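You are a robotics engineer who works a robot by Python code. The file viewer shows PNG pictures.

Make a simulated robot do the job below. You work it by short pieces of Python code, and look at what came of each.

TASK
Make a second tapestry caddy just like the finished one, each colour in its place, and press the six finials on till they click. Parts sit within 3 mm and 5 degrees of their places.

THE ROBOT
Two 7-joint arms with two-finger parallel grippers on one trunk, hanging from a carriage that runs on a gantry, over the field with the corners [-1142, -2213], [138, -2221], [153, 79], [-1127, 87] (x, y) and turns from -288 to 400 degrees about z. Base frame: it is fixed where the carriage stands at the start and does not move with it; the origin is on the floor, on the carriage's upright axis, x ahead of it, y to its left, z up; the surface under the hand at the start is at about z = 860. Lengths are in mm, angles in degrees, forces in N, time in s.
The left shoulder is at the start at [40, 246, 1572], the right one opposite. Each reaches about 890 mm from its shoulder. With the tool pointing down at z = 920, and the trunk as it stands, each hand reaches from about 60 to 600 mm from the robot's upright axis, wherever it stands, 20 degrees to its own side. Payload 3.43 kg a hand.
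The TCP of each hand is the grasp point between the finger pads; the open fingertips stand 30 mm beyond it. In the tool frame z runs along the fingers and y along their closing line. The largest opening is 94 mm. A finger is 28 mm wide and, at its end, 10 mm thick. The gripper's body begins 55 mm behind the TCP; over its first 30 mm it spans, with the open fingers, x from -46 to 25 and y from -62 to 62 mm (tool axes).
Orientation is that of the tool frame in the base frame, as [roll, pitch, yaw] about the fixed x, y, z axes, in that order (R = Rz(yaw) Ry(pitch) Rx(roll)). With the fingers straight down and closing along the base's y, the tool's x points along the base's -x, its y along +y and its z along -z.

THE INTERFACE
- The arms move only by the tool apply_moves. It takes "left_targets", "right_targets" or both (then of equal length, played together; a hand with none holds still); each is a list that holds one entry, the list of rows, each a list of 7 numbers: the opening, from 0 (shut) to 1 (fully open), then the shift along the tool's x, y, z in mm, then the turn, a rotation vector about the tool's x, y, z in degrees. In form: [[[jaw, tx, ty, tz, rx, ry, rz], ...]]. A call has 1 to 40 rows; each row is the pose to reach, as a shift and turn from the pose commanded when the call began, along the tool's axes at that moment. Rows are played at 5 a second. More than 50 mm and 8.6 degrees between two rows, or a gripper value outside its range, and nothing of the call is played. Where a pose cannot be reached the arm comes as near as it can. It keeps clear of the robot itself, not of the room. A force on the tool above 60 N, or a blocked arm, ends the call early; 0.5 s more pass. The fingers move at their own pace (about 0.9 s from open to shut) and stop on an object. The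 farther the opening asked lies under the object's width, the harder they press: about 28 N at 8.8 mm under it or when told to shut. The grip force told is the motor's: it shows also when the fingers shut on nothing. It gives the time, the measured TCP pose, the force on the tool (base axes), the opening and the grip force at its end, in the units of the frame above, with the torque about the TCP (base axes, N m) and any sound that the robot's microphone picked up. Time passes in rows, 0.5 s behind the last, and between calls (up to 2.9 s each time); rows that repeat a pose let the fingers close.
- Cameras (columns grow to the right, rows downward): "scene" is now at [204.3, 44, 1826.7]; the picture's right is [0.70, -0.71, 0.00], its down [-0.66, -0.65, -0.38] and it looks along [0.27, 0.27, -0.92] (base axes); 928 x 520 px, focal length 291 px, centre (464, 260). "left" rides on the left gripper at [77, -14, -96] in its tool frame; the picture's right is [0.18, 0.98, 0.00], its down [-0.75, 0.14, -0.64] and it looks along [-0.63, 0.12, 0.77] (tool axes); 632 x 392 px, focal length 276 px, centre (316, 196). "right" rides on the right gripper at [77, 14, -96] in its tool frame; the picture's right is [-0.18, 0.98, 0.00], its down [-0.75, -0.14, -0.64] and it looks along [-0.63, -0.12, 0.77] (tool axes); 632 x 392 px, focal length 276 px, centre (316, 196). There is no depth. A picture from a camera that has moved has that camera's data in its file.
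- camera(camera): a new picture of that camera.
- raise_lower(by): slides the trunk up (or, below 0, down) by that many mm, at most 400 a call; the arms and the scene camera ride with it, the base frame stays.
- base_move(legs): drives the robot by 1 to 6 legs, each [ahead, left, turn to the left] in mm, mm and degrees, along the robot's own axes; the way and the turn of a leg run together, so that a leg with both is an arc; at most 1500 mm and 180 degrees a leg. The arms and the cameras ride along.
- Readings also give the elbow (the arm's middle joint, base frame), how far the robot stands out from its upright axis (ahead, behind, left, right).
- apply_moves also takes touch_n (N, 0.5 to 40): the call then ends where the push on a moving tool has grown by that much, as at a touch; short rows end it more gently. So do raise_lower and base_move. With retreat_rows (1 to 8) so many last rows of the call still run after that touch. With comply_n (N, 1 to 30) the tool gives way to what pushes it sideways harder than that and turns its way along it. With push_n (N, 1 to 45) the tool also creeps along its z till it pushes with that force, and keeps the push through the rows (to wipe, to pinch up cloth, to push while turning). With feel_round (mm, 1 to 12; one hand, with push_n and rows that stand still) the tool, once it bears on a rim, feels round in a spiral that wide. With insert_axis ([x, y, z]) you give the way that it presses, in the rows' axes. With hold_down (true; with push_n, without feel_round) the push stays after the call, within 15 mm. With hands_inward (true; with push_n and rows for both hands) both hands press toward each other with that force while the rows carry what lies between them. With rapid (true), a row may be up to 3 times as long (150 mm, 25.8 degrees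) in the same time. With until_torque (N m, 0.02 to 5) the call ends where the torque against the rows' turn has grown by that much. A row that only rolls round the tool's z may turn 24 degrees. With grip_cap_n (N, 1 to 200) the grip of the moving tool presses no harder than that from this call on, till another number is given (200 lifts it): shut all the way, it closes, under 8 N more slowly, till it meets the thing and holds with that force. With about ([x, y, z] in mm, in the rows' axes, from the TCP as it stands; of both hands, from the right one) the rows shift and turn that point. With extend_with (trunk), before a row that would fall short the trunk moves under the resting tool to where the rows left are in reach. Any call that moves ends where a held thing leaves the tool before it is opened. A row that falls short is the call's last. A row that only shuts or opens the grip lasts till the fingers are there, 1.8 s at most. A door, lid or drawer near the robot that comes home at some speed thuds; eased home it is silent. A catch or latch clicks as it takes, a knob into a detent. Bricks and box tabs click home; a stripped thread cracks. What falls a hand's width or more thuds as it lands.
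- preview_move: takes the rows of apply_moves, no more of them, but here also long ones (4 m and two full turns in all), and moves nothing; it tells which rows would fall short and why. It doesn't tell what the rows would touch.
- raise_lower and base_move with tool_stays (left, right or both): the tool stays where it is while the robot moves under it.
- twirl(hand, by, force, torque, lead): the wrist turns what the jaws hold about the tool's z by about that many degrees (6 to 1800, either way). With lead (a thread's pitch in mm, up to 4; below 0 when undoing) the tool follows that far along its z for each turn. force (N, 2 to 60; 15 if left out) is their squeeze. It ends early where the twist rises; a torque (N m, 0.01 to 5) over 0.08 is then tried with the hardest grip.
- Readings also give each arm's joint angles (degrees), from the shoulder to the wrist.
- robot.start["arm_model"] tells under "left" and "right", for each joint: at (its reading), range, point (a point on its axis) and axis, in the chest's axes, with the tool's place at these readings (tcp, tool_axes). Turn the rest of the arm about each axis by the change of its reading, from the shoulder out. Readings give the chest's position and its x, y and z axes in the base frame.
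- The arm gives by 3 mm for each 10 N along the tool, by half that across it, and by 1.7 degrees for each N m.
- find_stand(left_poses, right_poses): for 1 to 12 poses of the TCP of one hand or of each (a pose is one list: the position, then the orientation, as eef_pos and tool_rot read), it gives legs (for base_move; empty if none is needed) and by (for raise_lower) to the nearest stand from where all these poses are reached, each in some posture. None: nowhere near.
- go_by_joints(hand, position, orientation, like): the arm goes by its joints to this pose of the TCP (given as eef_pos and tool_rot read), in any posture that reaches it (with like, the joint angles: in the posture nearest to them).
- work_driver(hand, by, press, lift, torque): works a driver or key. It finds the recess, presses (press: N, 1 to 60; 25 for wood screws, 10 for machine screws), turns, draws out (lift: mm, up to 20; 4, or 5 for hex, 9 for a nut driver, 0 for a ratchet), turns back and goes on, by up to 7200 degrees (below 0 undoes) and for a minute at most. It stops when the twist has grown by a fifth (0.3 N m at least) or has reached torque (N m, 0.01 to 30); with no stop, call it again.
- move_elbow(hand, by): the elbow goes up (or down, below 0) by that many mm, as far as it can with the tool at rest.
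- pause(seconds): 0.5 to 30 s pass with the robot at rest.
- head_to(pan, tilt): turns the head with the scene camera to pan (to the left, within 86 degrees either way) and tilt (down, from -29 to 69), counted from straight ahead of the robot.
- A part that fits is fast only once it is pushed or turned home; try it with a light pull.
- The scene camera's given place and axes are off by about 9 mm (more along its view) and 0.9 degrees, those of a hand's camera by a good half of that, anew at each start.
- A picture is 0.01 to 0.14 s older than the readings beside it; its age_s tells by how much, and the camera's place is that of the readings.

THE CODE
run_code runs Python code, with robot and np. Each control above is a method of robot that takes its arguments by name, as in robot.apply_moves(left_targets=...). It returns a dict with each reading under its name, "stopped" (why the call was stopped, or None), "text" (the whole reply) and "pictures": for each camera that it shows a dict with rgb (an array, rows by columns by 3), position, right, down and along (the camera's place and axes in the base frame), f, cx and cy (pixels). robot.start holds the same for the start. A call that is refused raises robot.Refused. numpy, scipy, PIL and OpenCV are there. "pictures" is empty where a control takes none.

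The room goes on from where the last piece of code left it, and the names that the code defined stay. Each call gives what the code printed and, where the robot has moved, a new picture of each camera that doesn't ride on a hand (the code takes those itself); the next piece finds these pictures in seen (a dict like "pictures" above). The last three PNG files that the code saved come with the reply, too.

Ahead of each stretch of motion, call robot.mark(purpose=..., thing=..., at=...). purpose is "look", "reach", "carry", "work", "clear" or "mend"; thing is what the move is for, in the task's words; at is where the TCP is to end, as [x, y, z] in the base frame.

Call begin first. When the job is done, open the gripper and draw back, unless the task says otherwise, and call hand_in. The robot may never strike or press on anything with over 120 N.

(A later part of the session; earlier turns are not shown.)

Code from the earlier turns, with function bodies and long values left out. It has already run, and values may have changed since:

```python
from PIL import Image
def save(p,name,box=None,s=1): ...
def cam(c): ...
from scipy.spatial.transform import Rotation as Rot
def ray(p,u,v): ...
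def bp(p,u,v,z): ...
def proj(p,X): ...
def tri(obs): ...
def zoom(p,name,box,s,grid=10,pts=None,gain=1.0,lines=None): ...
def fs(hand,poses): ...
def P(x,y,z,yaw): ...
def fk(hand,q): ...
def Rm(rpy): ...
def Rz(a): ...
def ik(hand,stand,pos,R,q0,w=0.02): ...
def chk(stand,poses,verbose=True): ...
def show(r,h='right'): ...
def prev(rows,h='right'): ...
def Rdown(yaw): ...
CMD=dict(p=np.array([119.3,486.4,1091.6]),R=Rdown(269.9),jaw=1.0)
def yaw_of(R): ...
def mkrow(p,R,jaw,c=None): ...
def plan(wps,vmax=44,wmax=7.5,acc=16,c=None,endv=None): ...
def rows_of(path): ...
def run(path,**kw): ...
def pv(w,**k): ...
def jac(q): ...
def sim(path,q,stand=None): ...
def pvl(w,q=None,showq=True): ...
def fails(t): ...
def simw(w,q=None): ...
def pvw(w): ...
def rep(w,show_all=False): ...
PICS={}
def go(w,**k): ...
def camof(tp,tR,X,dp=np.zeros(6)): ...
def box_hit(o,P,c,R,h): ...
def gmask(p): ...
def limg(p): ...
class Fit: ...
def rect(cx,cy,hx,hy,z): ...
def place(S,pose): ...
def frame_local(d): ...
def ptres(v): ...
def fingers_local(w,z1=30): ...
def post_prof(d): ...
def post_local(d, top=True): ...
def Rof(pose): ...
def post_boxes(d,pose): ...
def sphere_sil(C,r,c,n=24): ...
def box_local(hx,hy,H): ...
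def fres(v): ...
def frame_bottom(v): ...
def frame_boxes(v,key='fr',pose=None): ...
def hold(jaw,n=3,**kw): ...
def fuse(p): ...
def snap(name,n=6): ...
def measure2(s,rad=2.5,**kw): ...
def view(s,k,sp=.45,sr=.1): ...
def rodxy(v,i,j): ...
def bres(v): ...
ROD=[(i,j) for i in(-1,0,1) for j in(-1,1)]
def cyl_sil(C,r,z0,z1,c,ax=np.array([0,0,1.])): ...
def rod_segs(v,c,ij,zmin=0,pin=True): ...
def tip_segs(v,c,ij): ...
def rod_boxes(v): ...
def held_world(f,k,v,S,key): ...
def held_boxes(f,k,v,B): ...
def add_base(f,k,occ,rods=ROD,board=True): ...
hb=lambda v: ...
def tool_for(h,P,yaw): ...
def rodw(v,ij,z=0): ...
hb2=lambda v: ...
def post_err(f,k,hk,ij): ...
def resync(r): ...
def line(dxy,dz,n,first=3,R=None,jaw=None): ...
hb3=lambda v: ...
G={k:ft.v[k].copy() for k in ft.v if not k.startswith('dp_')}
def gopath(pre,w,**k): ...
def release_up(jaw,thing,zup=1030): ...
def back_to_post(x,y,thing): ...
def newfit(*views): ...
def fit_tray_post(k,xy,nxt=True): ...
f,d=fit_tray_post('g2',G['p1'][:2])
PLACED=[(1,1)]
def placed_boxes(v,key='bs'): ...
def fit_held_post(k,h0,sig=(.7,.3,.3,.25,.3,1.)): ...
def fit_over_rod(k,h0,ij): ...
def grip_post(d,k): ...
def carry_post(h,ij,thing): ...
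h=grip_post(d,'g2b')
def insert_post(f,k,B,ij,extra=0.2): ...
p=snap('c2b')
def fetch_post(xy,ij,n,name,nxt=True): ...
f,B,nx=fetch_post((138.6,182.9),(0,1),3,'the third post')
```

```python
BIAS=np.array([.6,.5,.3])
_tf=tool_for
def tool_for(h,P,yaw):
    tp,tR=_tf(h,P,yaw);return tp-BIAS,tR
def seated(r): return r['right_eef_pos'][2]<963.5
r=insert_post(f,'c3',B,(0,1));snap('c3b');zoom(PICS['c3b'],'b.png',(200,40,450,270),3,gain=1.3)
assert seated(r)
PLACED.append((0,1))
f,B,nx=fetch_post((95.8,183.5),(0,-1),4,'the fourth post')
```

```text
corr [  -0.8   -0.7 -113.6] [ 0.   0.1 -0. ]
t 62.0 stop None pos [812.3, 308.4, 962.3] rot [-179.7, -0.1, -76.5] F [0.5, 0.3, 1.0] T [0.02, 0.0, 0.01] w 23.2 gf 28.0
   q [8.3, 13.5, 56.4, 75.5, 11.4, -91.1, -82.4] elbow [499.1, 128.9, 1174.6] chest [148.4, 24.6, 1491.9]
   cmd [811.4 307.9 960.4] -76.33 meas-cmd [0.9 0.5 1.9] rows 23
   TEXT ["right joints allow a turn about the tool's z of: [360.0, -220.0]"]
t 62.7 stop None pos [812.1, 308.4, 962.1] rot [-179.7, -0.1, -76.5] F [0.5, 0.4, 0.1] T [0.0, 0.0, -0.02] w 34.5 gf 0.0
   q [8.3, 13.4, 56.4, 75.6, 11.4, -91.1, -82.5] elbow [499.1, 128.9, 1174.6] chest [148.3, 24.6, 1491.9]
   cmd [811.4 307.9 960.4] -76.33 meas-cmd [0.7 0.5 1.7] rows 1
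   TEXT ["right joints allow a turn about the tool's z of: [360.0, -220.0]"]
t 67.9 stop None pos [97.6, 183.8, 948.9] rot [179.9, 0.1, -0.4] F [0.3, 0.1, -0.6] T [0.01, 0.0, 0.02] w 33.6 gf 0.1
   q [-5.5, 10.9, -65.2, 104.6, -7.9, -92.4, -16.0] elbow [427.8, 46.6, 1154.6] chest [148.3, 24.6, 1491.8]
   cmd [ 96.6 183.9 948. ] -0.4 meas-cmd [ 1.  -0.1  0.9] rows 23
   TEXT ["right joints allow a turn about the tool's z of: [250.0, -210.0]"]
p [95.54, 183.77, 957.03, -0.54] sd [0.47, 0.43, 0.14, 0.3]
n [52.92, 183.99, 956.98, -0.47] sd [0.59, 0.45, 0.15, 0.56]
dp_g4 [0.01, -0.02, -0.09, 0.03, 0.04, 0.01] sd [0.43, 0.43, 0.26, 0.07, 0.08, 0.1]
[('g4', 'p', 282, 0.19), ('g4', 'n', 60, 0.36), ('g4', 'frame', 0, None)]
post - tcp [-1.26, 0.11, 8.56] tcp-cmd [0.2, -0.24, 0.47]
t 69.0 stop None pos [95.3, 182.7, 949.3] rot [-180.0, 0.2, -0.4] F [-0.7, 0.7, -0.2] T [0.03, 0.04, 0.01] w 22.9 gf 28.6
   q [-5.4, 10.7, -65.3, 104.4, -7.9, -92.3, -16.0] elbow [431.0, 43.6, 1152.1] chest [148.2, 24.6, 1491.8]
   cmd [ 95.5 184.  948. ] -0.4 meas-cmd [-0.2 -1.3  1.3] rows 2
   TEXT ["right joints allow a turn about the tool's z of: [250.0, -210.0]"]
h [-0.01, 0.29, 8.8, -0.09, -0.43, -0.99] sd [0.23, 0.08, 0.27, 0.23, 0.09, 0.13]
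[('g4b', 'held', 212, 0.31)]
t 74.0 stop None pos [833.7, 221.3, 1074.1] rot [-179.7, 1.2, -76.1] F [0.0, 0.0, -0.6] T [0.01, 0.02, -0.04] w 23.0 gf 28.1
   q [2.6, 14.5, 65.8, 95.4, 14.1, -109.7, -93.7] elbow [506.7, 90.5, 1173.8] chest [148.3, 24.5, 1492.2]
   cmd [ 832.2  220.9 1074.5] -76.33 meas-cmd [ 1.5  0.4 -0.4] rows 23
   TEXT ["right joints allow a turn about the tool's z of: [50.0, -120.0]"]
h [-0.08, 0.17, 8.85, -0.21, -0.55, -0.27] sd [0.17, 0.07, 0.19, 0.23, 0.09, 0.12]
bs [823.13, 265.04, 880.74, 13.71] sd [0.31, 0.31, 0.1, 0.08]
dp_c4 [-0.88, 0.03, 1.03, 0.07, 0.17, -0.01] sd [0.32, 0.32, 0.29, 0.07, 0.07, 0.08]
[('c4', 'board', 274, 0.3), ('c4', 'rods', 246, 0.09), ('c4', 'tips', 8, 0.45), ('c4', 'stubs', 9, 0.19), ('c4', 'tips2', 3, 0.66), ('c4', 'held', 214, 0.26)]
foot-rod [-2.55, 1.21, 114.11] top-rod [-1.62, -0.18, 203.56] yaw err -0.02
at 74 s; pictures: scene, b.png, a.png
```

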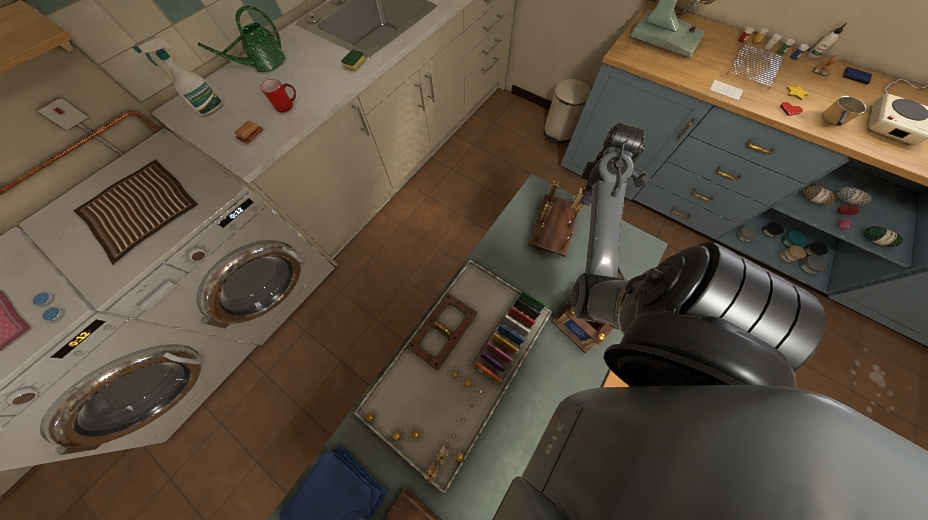

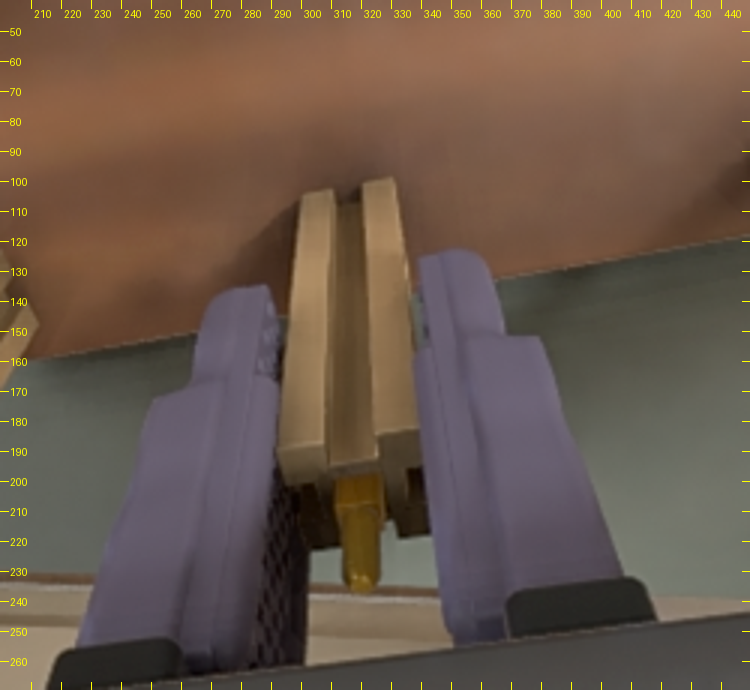

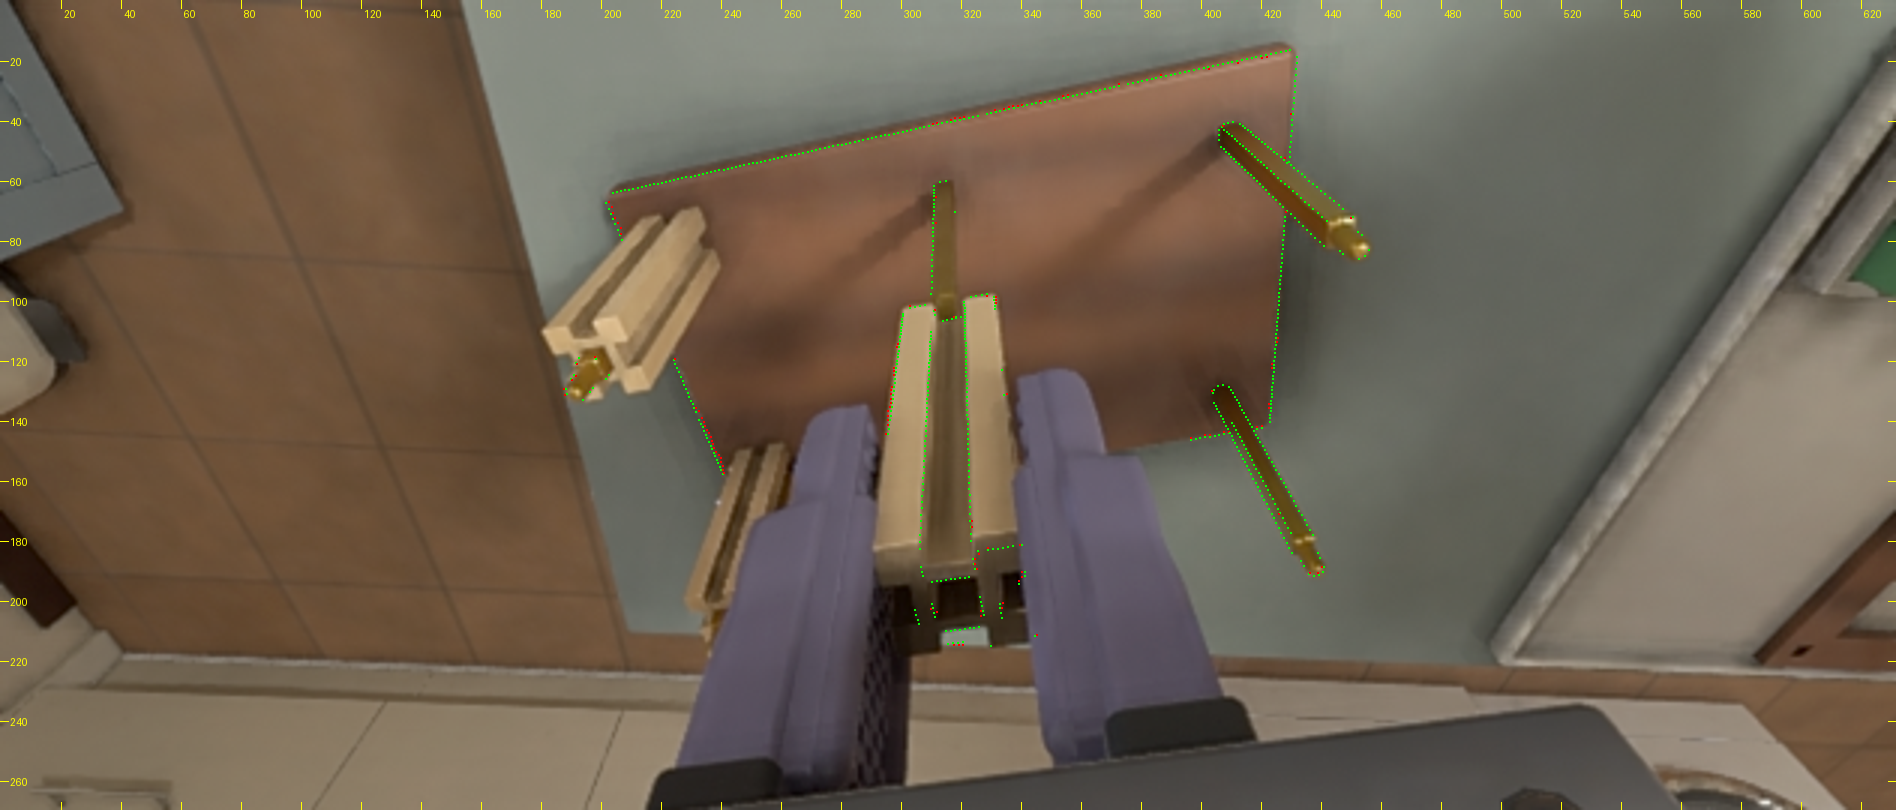

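```python
def strip(keys,name,box=(270,85,365,235),s=6,gain=1.6):
    ims=[]
    for k in keys: zoom(PICS[k],'_t.png',box,s,gain=gain);ims.append(Image.open('_t.png').copy())
    im=Image.new('RGB',(sum(i.width for i in ims),ims[0].height));x=0
    for i in ims: im.paste(i,(x,0));x+=i.width
    import os;os.remove('_t.png');im.save(name)
strip(['g4','g4b','c4'],'a.png')
h=fit_held_post('c4',[2.3,0,8.6,0,0,1.2],sig=(1,.4,.3,.5,.4,1.5))
f,B=fit_over_rod('c4',h,(0,-1));f.draw('c4','b.png',(260,50,380,240),7,gain=1.5)
```

```text
h [1.97, -0.03, 8.47, -0.76, -0.41, 1.17] sd [0.21, 0.08, 0.25, 0.36, 0.09, 0.13]
[('c4', 'held', 248, 0.31)]
h [1.93, 0.03, 8.41, -0.95, -0.44, 1.15] sd [0.16, 0.07, 0.18, 0.22, 0.09, 0.11]
bs [823.13, 265.04, 880.74, 13.71] sd [0.31, 0.31, 0.1, 0.08]
dp_c4 [-0.88, 0.03, 1.03, 0.07, 0.17, -0.01] sd [0.32, 0.32, 0.29, 0.07, 0.07, 0.08]
[('c4', 'board', 274, 0.3), ('c4', 'rods', 246, 0.09), ('c4', 'tips', 8, 0.45), ('c4', 'stubs', 9, 0.19), ('c4', 'tips2', 3, 0.66), ('c4', 'held', 246, 0.3)]
foot-rod [-2.58, 1.42, 113.7] top-rod [-1.27, -2.15, 203.08] yaw err -0.76
at 74 s; pictures: a.png, b.png
```

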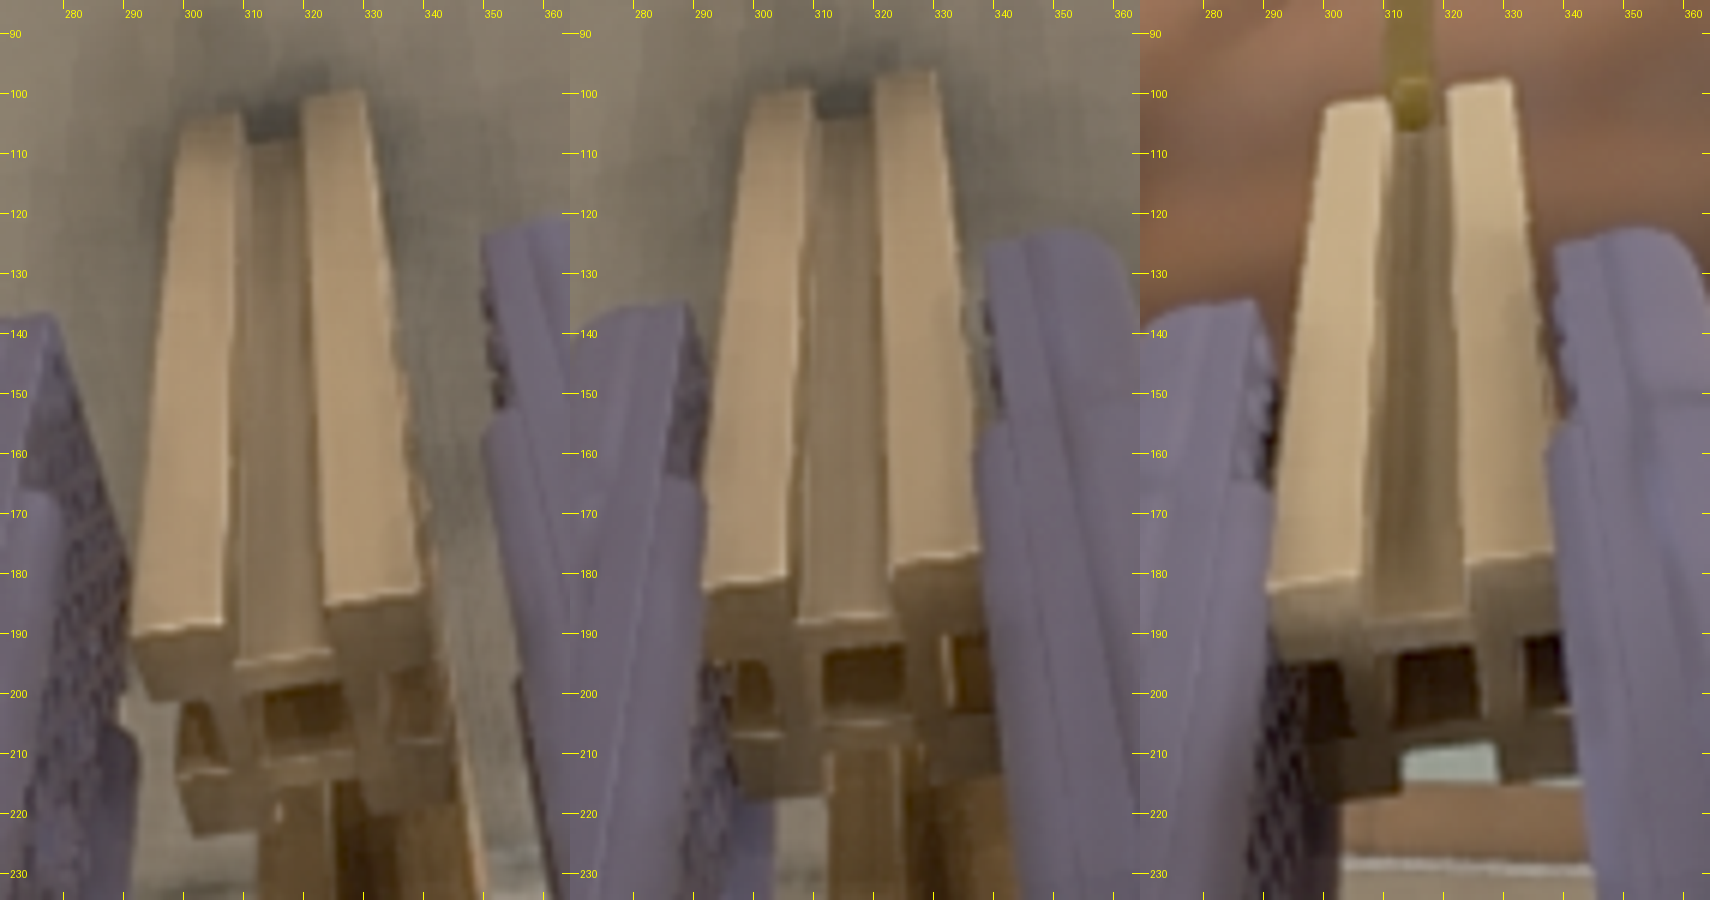

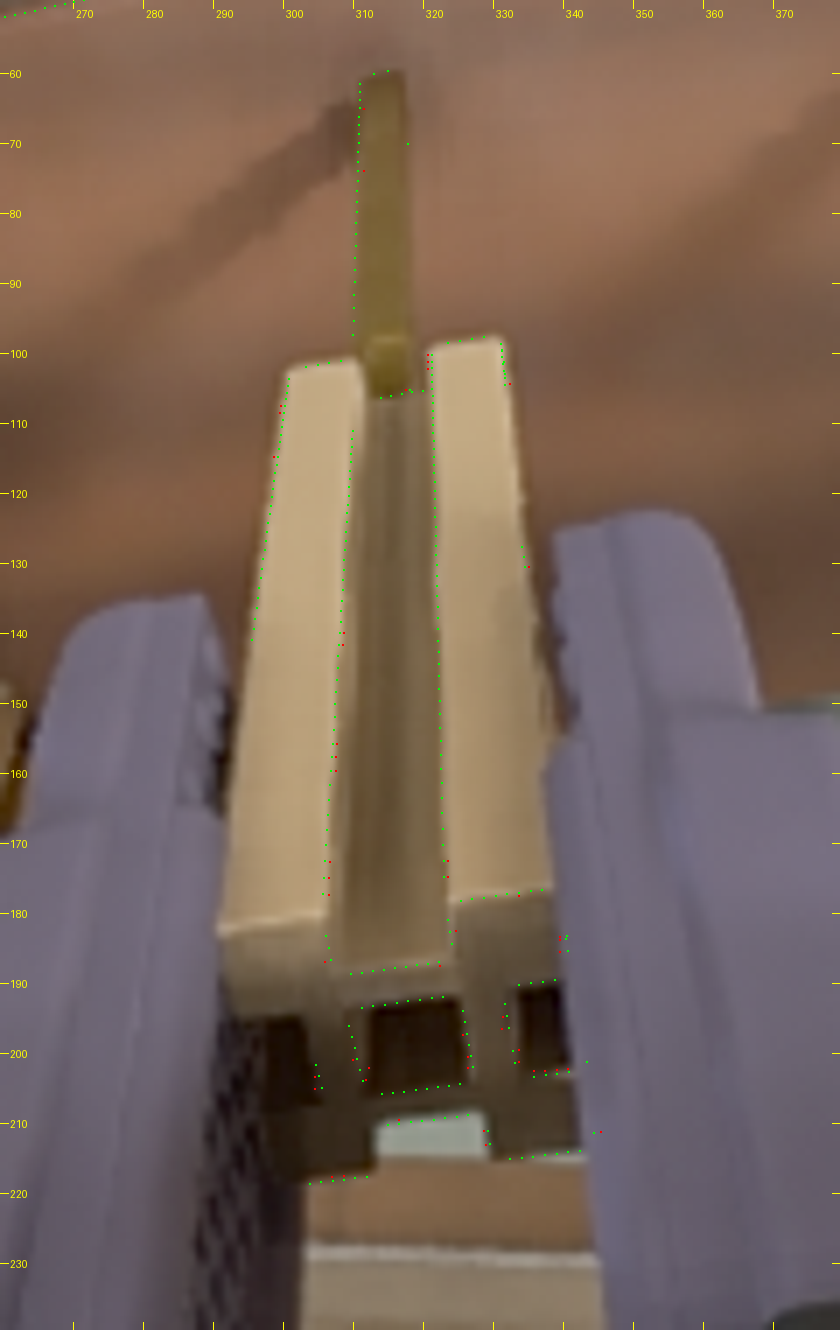

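```python
def score(f):
    n=0
    for it in f.items:
        if len(it['idx']): n+=(it['wt']*np.exp(-.5*(f.resid(f.v,it)/.5)**2)*np.minimum(1,12/np.bincount(it['idx'])[it['idx']])).sum()
    return n
def fit_held_post(k,h0,sig=None):
    best=None
    for dx in (-2.5,0,2.5):
      for db in (0,):
        f=newfit(k);f.add('h',np.r_[h0[0],0,h0[2],0,0,h0[5]],[2.5,.4,.3,.6,.4,2]);f.sg['dp_'+k][:]=0
        f.v['h'][0]+=dx;f.v['h'][5]+=np.degrees(dx/90)
        f.item(k,lambda v,c,f=f:held_world(f,k,v,post_local(v['pd']),'h'),occ=lambda v,f=f:held_boxes(f,k,v,post_boxes(v['pd'],v['h'])),tag='held')
        f.run((3,2,1.5,1.2));s=score(f)
        if best is None or s>best[0]: best=(s,f)
    print('score',round(best[0],1));best[1].report(['h']);return best[1].v['h'].copy()
_ab=add_base
def add_base(f,k,occ,rods=ROD,board=True):
    n=len(f.items);_ab(f,k,occ,rods,board)
    if board: f.items[n]['w']=.1
def correction(f,k,B,ij):
    ax=B[1]-B[0];ax/=np.linalg.norm(ax);rv=np.cross(ax,[0,0,1.]);Rd=Rot.from_rotvec(rv).as_matrix()
    tp,_=f.tool(k);foot=B[0]+rodw(f.v,ij);nf=tp+Rd@(foot-tp)
    return rodw(f.v,ij)-nf,Rd
h=fit_held_post('c4',[0,0,8.6,0,0,0]);f,B=fit_over_rod('c4',h,(0,-1))
d,Rd=correction(f,'c4',B,(0,-1));print(d)
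robot.mark(purpose='carry',thing='the fourth post',at=[833,222,961])
go([(CMD['p']+[d[0],d[1],-2],Rd@CMD['R'],0)],acc=5)
snap('c4a');f,B=fit_over_rod('c4a',h,(0,-1))
assert np.hypot(*B[0,:2])<1.5
r=insert_post(f,'c4a',B,(0,-1));snap('c4b');strip(['c4a','c4b'],'a.png',box=(250,50,390,250),s=5)
```

```text
score 115.2
h [1.94, 0.08, 8.43, -1.18, -0.45, 1.16] sd [0.21, 0.08, 0.25, 0.38, 0.09, 0.12]
[('c4', 'held', 249, 0.3)]
h [1.91, 0.12, 8.37, -1.35, -0.47, 1.16] sd [0.16, 0.07, 0.18, 0.22, 0.08, 0.11]
bs [823.12, 265.04, 880.76, 13.7] sd [0.31, 0.31, 0.1, 0.08]
dp_c4 [-0.86, 0.04, 0.56, 0.04, 0.15, -0.0] sd [0.32, 0.32, 0.34, 0.07, 0.07, 0.08]
[('c4', 'board', 267, 0.49), ('c4', 'rods', 253, 0.08), ('c4', 'tips', 7, 0.87), ('c4', 'stubs', 10, 0.43), ('c4', 'tips2', 3, 0.42), ('c4', 'held', 246, 0.28)]
foot-rod [-2.47, 1.43, 113.16] top-rod [-1.15, -2.1, 202.54] yaw err -1.15
[   1.3    1.8 -113.2]
t 74.8 stop None pos [834.3, 222.3, 1072.9] rot [-179.1, -1.3, -76.2] F [-0.7, -0.4, 0.7] T [-0.02, -0.02, 0.0] w 23.0 gf 27.5
   q [1.0, 15.2, 63.3, 95.2, 14.1, -109.1, -91.4] elbow [510.3, 82.5, 1173.8] chest [148.2, 24.5, 1492.2]
   cmd [ 833.5  222.7 1072.5] -76.33 meas-cmd [ 0.8 -0.4  0.4] rows 4
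   TEXT ["right joints allow a turn about the tool's z of: [50.0, -120.0]"]
h [1.93, 0.13, 8.38, -1.36, -0.48, 1.13] sd [0.16, 0.07, 0.18, 0.22, 0.08, 0.11]
bs [822.64, 265.03, 880.77, 13.66] sd [0.31, 0.31, 0.1, 0.08]
dp_c4a [-0.26, 0.05, 0.51, 0.07, 0.09, 0.01] sd [0.32, 0.31, 0.27, 0.07, 0.07, 0.08]
[('c4a', 'board', 269, 0.43), ('c4a', 'rods', 248, 0.09), ('c4a', 'tips', 9, 0.15), ('c4a', 'stubs', 8, 0.17), ('c4a', 'tips2', 5, 0.4), ('c4a', 'held', 249, 0.25)]
foot-rod [0.65, 0.35, 111.46] top-rod [0.14, 0.27, 200.93] yaw err -1.18
corr [  -0.2   -0.3 -111.5] [-0.1  0.3  0. ]
t 79.8 stop None pos [833.0, 224.3, 961.5] rot [-179.6, -1.3, -76.1] F [-1.2, 3.1, 0.0] T [-0.01, -0.02, 0.01] w 23.0 gf 28.4
   q [3.5, 12.2, 65.6, 79.7, 12.1, -92.1, -92.2] elbow [496.0, 96.3, 1168.6] chest [148.3, 24.8, 1492.2]
   cmd [833.3 222.4 960.8] -76.33 meas-cmd [-0.3  1.9  0.7] rows 23
   TEXT ["right joints allow a turn about the tool's z of: [360.0, -230.0]"]
at 80 s; pictures: scene, a.png
```

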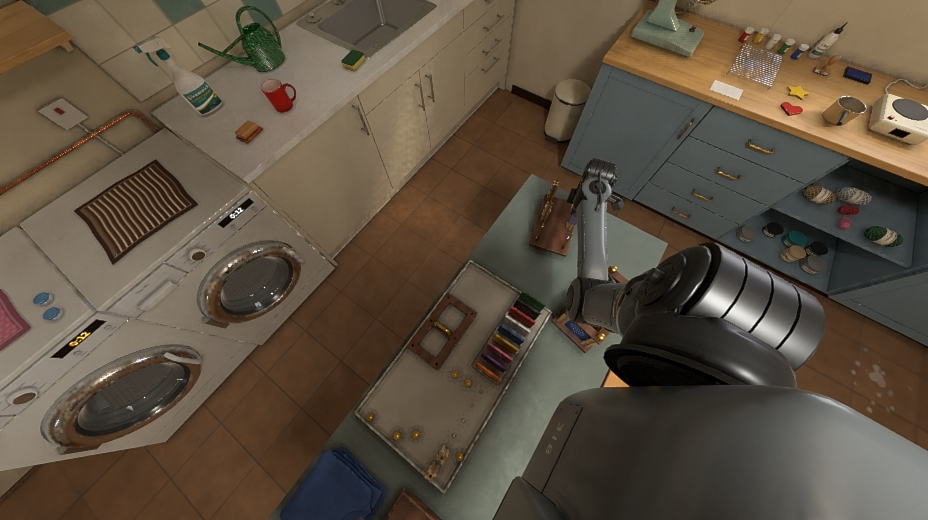

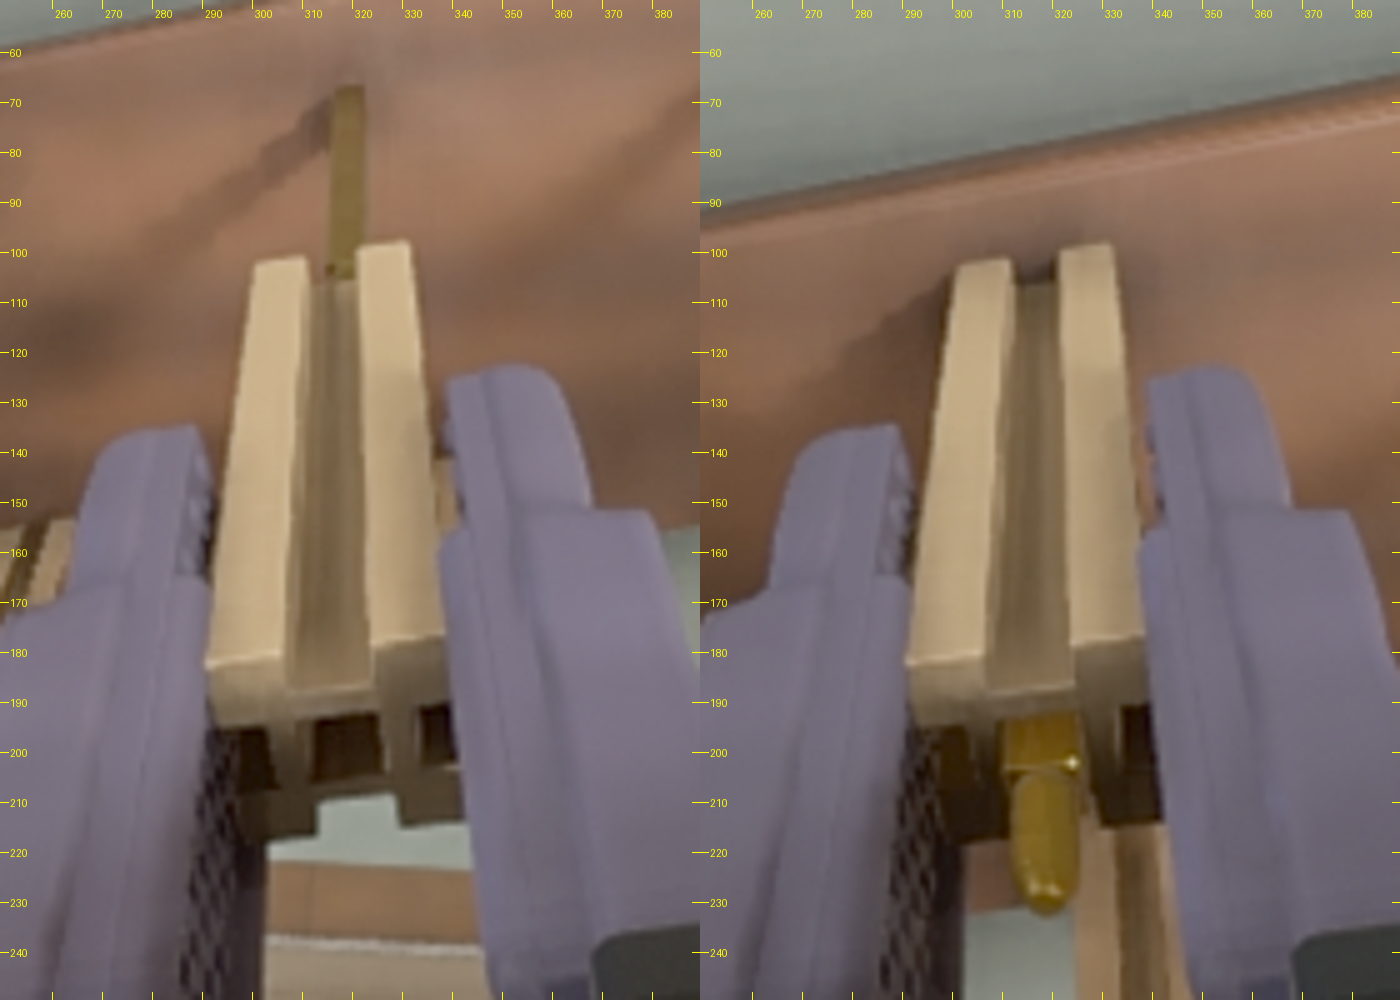

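```python
PLACED.append((0,-1))
def fetch_post(xy,ij,n,name,nxt=True):
    back_to_post(xy[0]-.2,xy[1]+.3,name)
    snap(f'g{n}');f,d=fit_tray_post(f'g{n}',xy,nxt);nx=f.v['n'][:2].copy()
    assert np.hypot(*d[:2])<3,d
    d[:2]*=.7
    if np.hypot(*d[:2])<.7: d[:2]=0
    h=grip_post(d,f'g{n}b');assert 22<PICS[f'g{n}b']['w']<24
    carry_post(h,ij,name)
    snap(f'c{n}');h=fit_held_post(f'c{n}',h);f,B=fit_over_rod(f'c{n}',h,ij);f.draw(f'c{n}','a.png',(100,0,532,270),4,gain=1.3)
    return f,B,nx
f,B,nx=fetch_post((52.7,184.0),(-1,1),5,'the fifth post')
```

```text
t 80.5 stop None pos [833.7, 224.3, 961.0] rot [-179.6, -1.3, -76.1] F [-0.3, 0.1, 1.0] T [-0.03, 0.01, 0.02] w 34.3 gf 0.2
   q [3.6, 12.2, 65.6, 79.5, 12.1, -92.0, -92.2] elbow [496.0, 96.3, 1168.6] chest [148.3, 24.6, 1492.2]
   cmd [833.3 222.4 960.8] -76.33 meas-cmd [0.4 1.9 0.2] rows 1
   TEXT ["right joints allow a turn about the tool's z of: [360.0, -230.0]"]
t 86.1 stop None pos [52.5, 183.2, 948.0] rot [-179.9, 0.0, -0.4] F [0.1, 1.1, 0.2] T [0.01, 0.01, 0.0] w 34.3 gf 0.0
   q [-1.6, 5.0, -70.9, 97.9, 0.8, -92.6, -19.4] elbow [393.2, 65.8, 1151.4] chest [148.3, 24.6, 1492.1]
   cmd [ 52.5 184.3 948. ] -0.4 meas-cmd [ 0.  -1.1  0. ] rows 25
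   TEXT ["right joints allow a turn about the tool's z of: [250.0, -220.0]"]
p [52.66, 184.19, 957.01, -0.5] sd [0.46, 0.43, 0.14, 0.3]
n [9.65, 184.49, 956.99, -0.37] sd [0.59, 0.45, 0.15, 0.57]
dp_g5 [0.0, -0.02, -0.0, -0.0, 0.02, 0.0] sd [0.43, 0.43, 0.27, 0.07, 0.08, 0.1]
[('g5', 'p', 279, 0.19), ('g5', 'n', 56, 0.25), ('g5', 'frame', 0, None)]
post - tcp [0.13, 0.13, 9.14] tcp-cmd [0.03, -0.25, -0.13]
t 87.1 stop None pos [52.1, 183.3, 948.0] rot [-179.9, 0.1, -0.5] F [-1.0, 0.6, 0.5] T [0.03, 0.06, 0.0] w 22.9 gf 28.4
   q [-1.6, 5.0, -70.9, 97.9, 0.8, -92.5, -19.4] elbow [394.8, 62.5, 1153.1] chest [148.2, 24.6, 1492.1]
   cmd [ 52.5 184.3 948. ] -0.4 meas-cmd [-0.4 -1.   0. ] rows 1
   TEXT ["right joints allow a turn about the tool's z of: [250.0, -220.0]"]
score 113.8
h [1.8, 0.09, 9.11, -1.17, -0.4, 0.41] sd [0.21, 0.08, 0.25, 0.4, 0.08, 0.13]
[('g5b', 'held', 275, 0.31)]
t 91.8 stop None pos [724.2, 289.2, 1076.1] rot [-179.5, -0.3, -76.5] F [0.2, 0.4, -0.8] T [-0.02, -0.01, -0.02] w 23.3 gf 28.3
   q [-4.2, 8.6, 45.7, 108.3, 22.4, -112.8, -80.0] elbow [466.3, 63.6, 1160.7] chest [148.3, 24.6, 1492.0]
   cmd [ 723.3  288.7 1074.1] -76.33 meas-cmd [0.9 0.5 2. ] rows 21
   TEXT ["right joints allow a turn about the tool's z of: [30.0, -120.0]"]
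score 123.6
h [2.77, -0.1, 8.91, -0.95, -0.3, -0.07] sd [0.22, 0.07, 0.25, 0.36, 0.08, 0.13]
[('c5', 'held', 267, 0.24)]
h [2.72, -0.08, 8.84, -1.08, -0.31, -0.09] sd [0.16, 0.06, 0.18, 0.22, 0.07, 0.11]
bs [822.7, 264.76, 880.78, 13.6] sd [0.32, 0.33, 0.1, 0.08]
dp_c5 [-0.33, 0.4, 0.28, 0.01, -0.01, 0.09] sd [0.33, 0.34, 0.33, 0.09, 0.08, 0.08]
[('c5', 'board', 209, 0.54), ('c5', 'rods', 25, 0.24), ('c5', 'tips', 0, None), ('c5', 'stubs', 24, 0.37), ('c5', 'tips2', 10, 0.33), ('c5', 'held', 273, 0.23)]
foot-rod [-0.44, -0.63, 114.12] top-rod [-0.86, -0.07, 203.59] yaw err -1.05
at 92 s; pictures: scene, a.png
```

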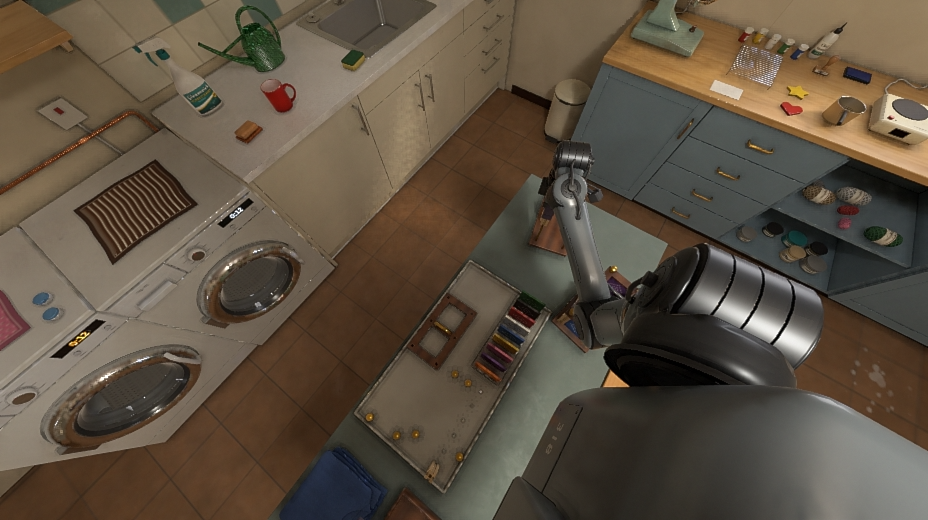

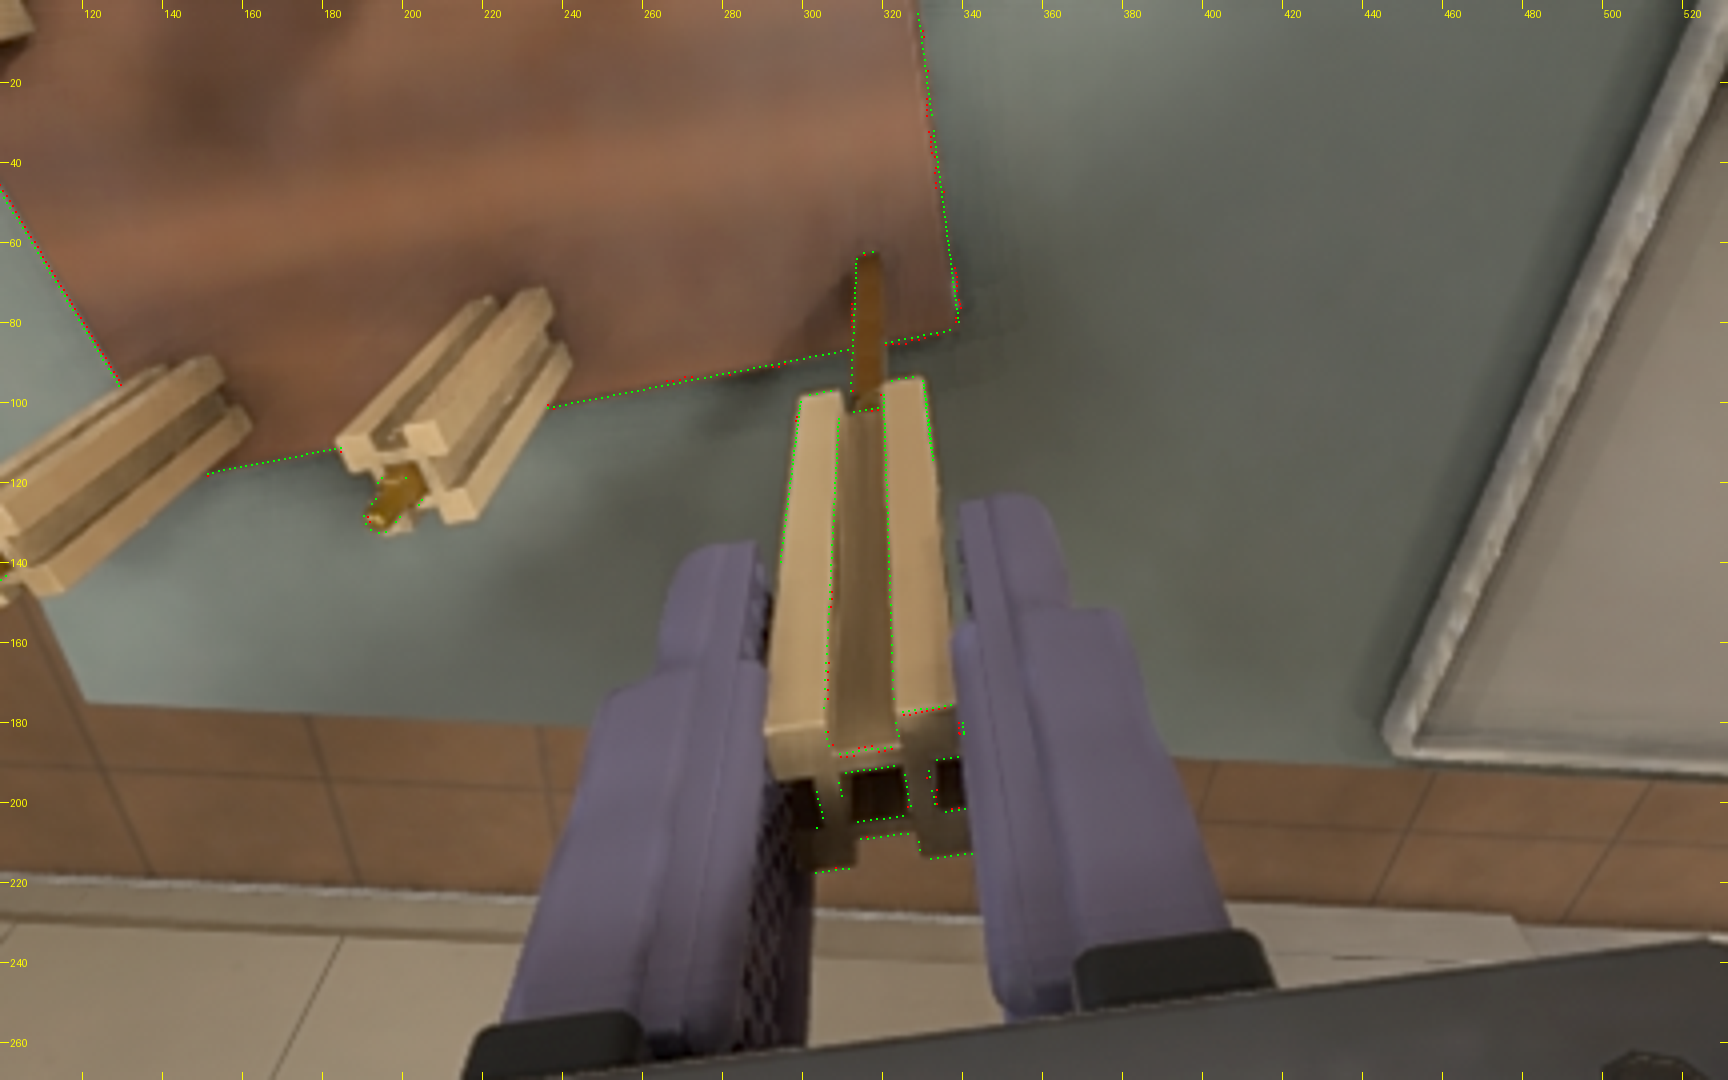

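```python
r=insert_post(f,'c5',B,(-1,1));snap('c5b');zoom(PICS['c5b'],'b.png',(200,40,450,270),3,gain=1.3)
assert seated(r)
PLACED.append((-1,1))
f,B,nx=fetch_post((9.65,184.5),(-1,-1),6,'the sixth post',nxt=False)
```

```text
corr [   0.8    0.1 -114.1] [ 0.4  0.3 -0. ]
t 97.2 stop stopped in row 23 (right hand): the force on the tool changed by as much as was asked; the commanded pose now lies on the row's line, as far along as the tool got pos [724.2, 289.0, 962.0] rot [-179.6, 0.0, -76.4] F [0.4, 0.0, 1.3] T [-0.03, -0.03, 0.01] w 23.3 gf 28.1
   q [-0.5, 2.1, 50.1, 93.3, 20.8, -94.5, -84.5] elbow [430.7, 79.8, 1154.8] chest [148.3, 24.6, 1492.0]
   cmd [724.1 288.8 959.8] -76.33 meas-cmd [0.1 0.2 2.2] rows 23
   TEXT ["right joints allow a turn about the tool's z of: [300.0, -160.0]", "stopped in row 23 (right hand): the force on the tool changed by as much as was asked; the commanded pose now lies on the row's line, as far along as the tool got"]
STOPPED at 962.0 of 959.8318760487139
t 97.9 stop None pos [724.3, 289.0, 962.0] rot [-179.6, 0.0, -76.4] F [0.1, 0.1, -0.1] T [0.01, -0.01, 0.0] w 34.4 gf 0.0
   q [-0.5, 2.1, 50.1, 93.2, 20.8, -94.5, -84.5] elbow [430.7, 79.8, 1154.8] chest [148.3, 24.6, 1492.0]
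   cmd [724.1 288.8 962. ] -76.33 meas-cmd [0.2 0.2 0. ] rows 1
   TEXT ["right joints allow a turn about the tool's z of: [300.0, -160.0]"]
t 103.0 stop None pos [10.1, 184.9, 948.0] rot [180.0, 0.0, -0.2] F [0.5, -1.1, -0.1] T [0.06, -0.02, -0.03] w 33.6 gf 0.1
   q [0.7, -1.6, -74.0, 90.6, 5.6, -92.3, -21.5] elbow [356.6, 77.3, 1152.3] chest [148.3, 24.6, 1492.1]
   cmd [  9.5 184.8 948. ] -0.4 meas-cmd [0.6 0.1 0. ] rows 23
   TEXT ["right joints allow a turn about the tool's z of: [130.0, -150.0]"]
p [9.29, 184.89, 957.01, -0.45] sd [0.48, 0.44, 0.14, 0.31]
n [-33.35, 184.8, 957.0, -0.4] sd [2.0, 2.0, 0.15, 0.6]
dp_g6 [0.02, -0.02, -0.13, 0.05, -0.0, 0.0] sd [0.44, 0.44, 0.27, 0.06, 0.08, 0.1]
[('g6', 'p', 293, 0.18), ('g6', 'frame', 0, None)]
post - tcp [-0.17, 0.1, 9.19] tcp-cmd [0.01, -0.0, -0.18]
t 104.0 stop None pos [10.2, 184.8, 947.9] rot [180.0, 0.0, -0.2] F [-0.4, 0.1, -0.8] T [-0.04, -0.04, -0.03] w 23.2 gf 28.3
   q [0.7, -1.6, -73.9, 90.6, 5.6, -92.3, -21.5] elbow [356.6, 77.3, 1152.3] chest [148.3, 24.6, 1492.1]
   cmd [  9.5 184.8 948. ] -0.4 meas-cmd [ 0.7  0.  -0.1] rows 1
   TEXT ["right joints allow a turn about the tool's z of: [130.0, -150.0]"]
score 130.0
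h [-0.05, -0.37, 9.15, -0.14, 0.19, -0.03] sd [0.21, 0.07, 0.25, 0.35, 0.07, 0.12]
[('g6b', 'held', 279, 0.21)]
t 109.2 stop None pos [746.3, 200.4, 1074.6] rot [179.7, 0.2, -76.1] F [0.9, 0.3, -0.1] T [-0.03, 0.0, 0.0] w 23.2 gf 27.1
   q [-8.0, 4.6, 58.6, 112.2, 24.0, -113.9, -94.3] elbow [449.2, 32.2, 1157.2] chest [148.3, 24.6, 1491.7]
   cmd [ 745.3  199.6 1074.1] -76.33 meas-cmd [1.  0.8 0.5] rows 23
   TEXT ["right joints allow a turn about the tool's z of: [40.0, -100.0]"]
score 126.1
h [-0.09, -0.32, 9.01, -0.21, -0.14, -0.12] sd [0.22, 0.07, 0.25, 0.34, 0.08, 0.12]
[('c6', 'held', 259, 0.22)]
h [-0.13, -0.32, 8.97, -0.22, -0.14, -0.14] sd [0.16, 0.06, 0.18, 0.21, 0.08, 0.1]
bs [822.29, 265.15, 880.79, 13.7] sd [0.32, 0.32, 0.1, 0.08]
dp_c6 [0.19, -0.1, 0.06, 0.02, -0.02, -0.05] sd [0.33, 0.34, 0.3, 0.08, 0.08, 0.08]
[('c6', 'board', 254, 0.45), ('c6', 'rods', 27, 0.05), ('c6', 'tips', 0, None), ('c6', 'stubs', 34, 0.18), ('c6', 'tips2', 9, 0.15), ('c6', 'held', 258, 0.22)]
foot-rod [-0.53, -0.4, 113.14] top-rod [0.02, -0.32, 202.6] yaw err -0.1
at 109 s; pictures: scene, b.png, a.png
```

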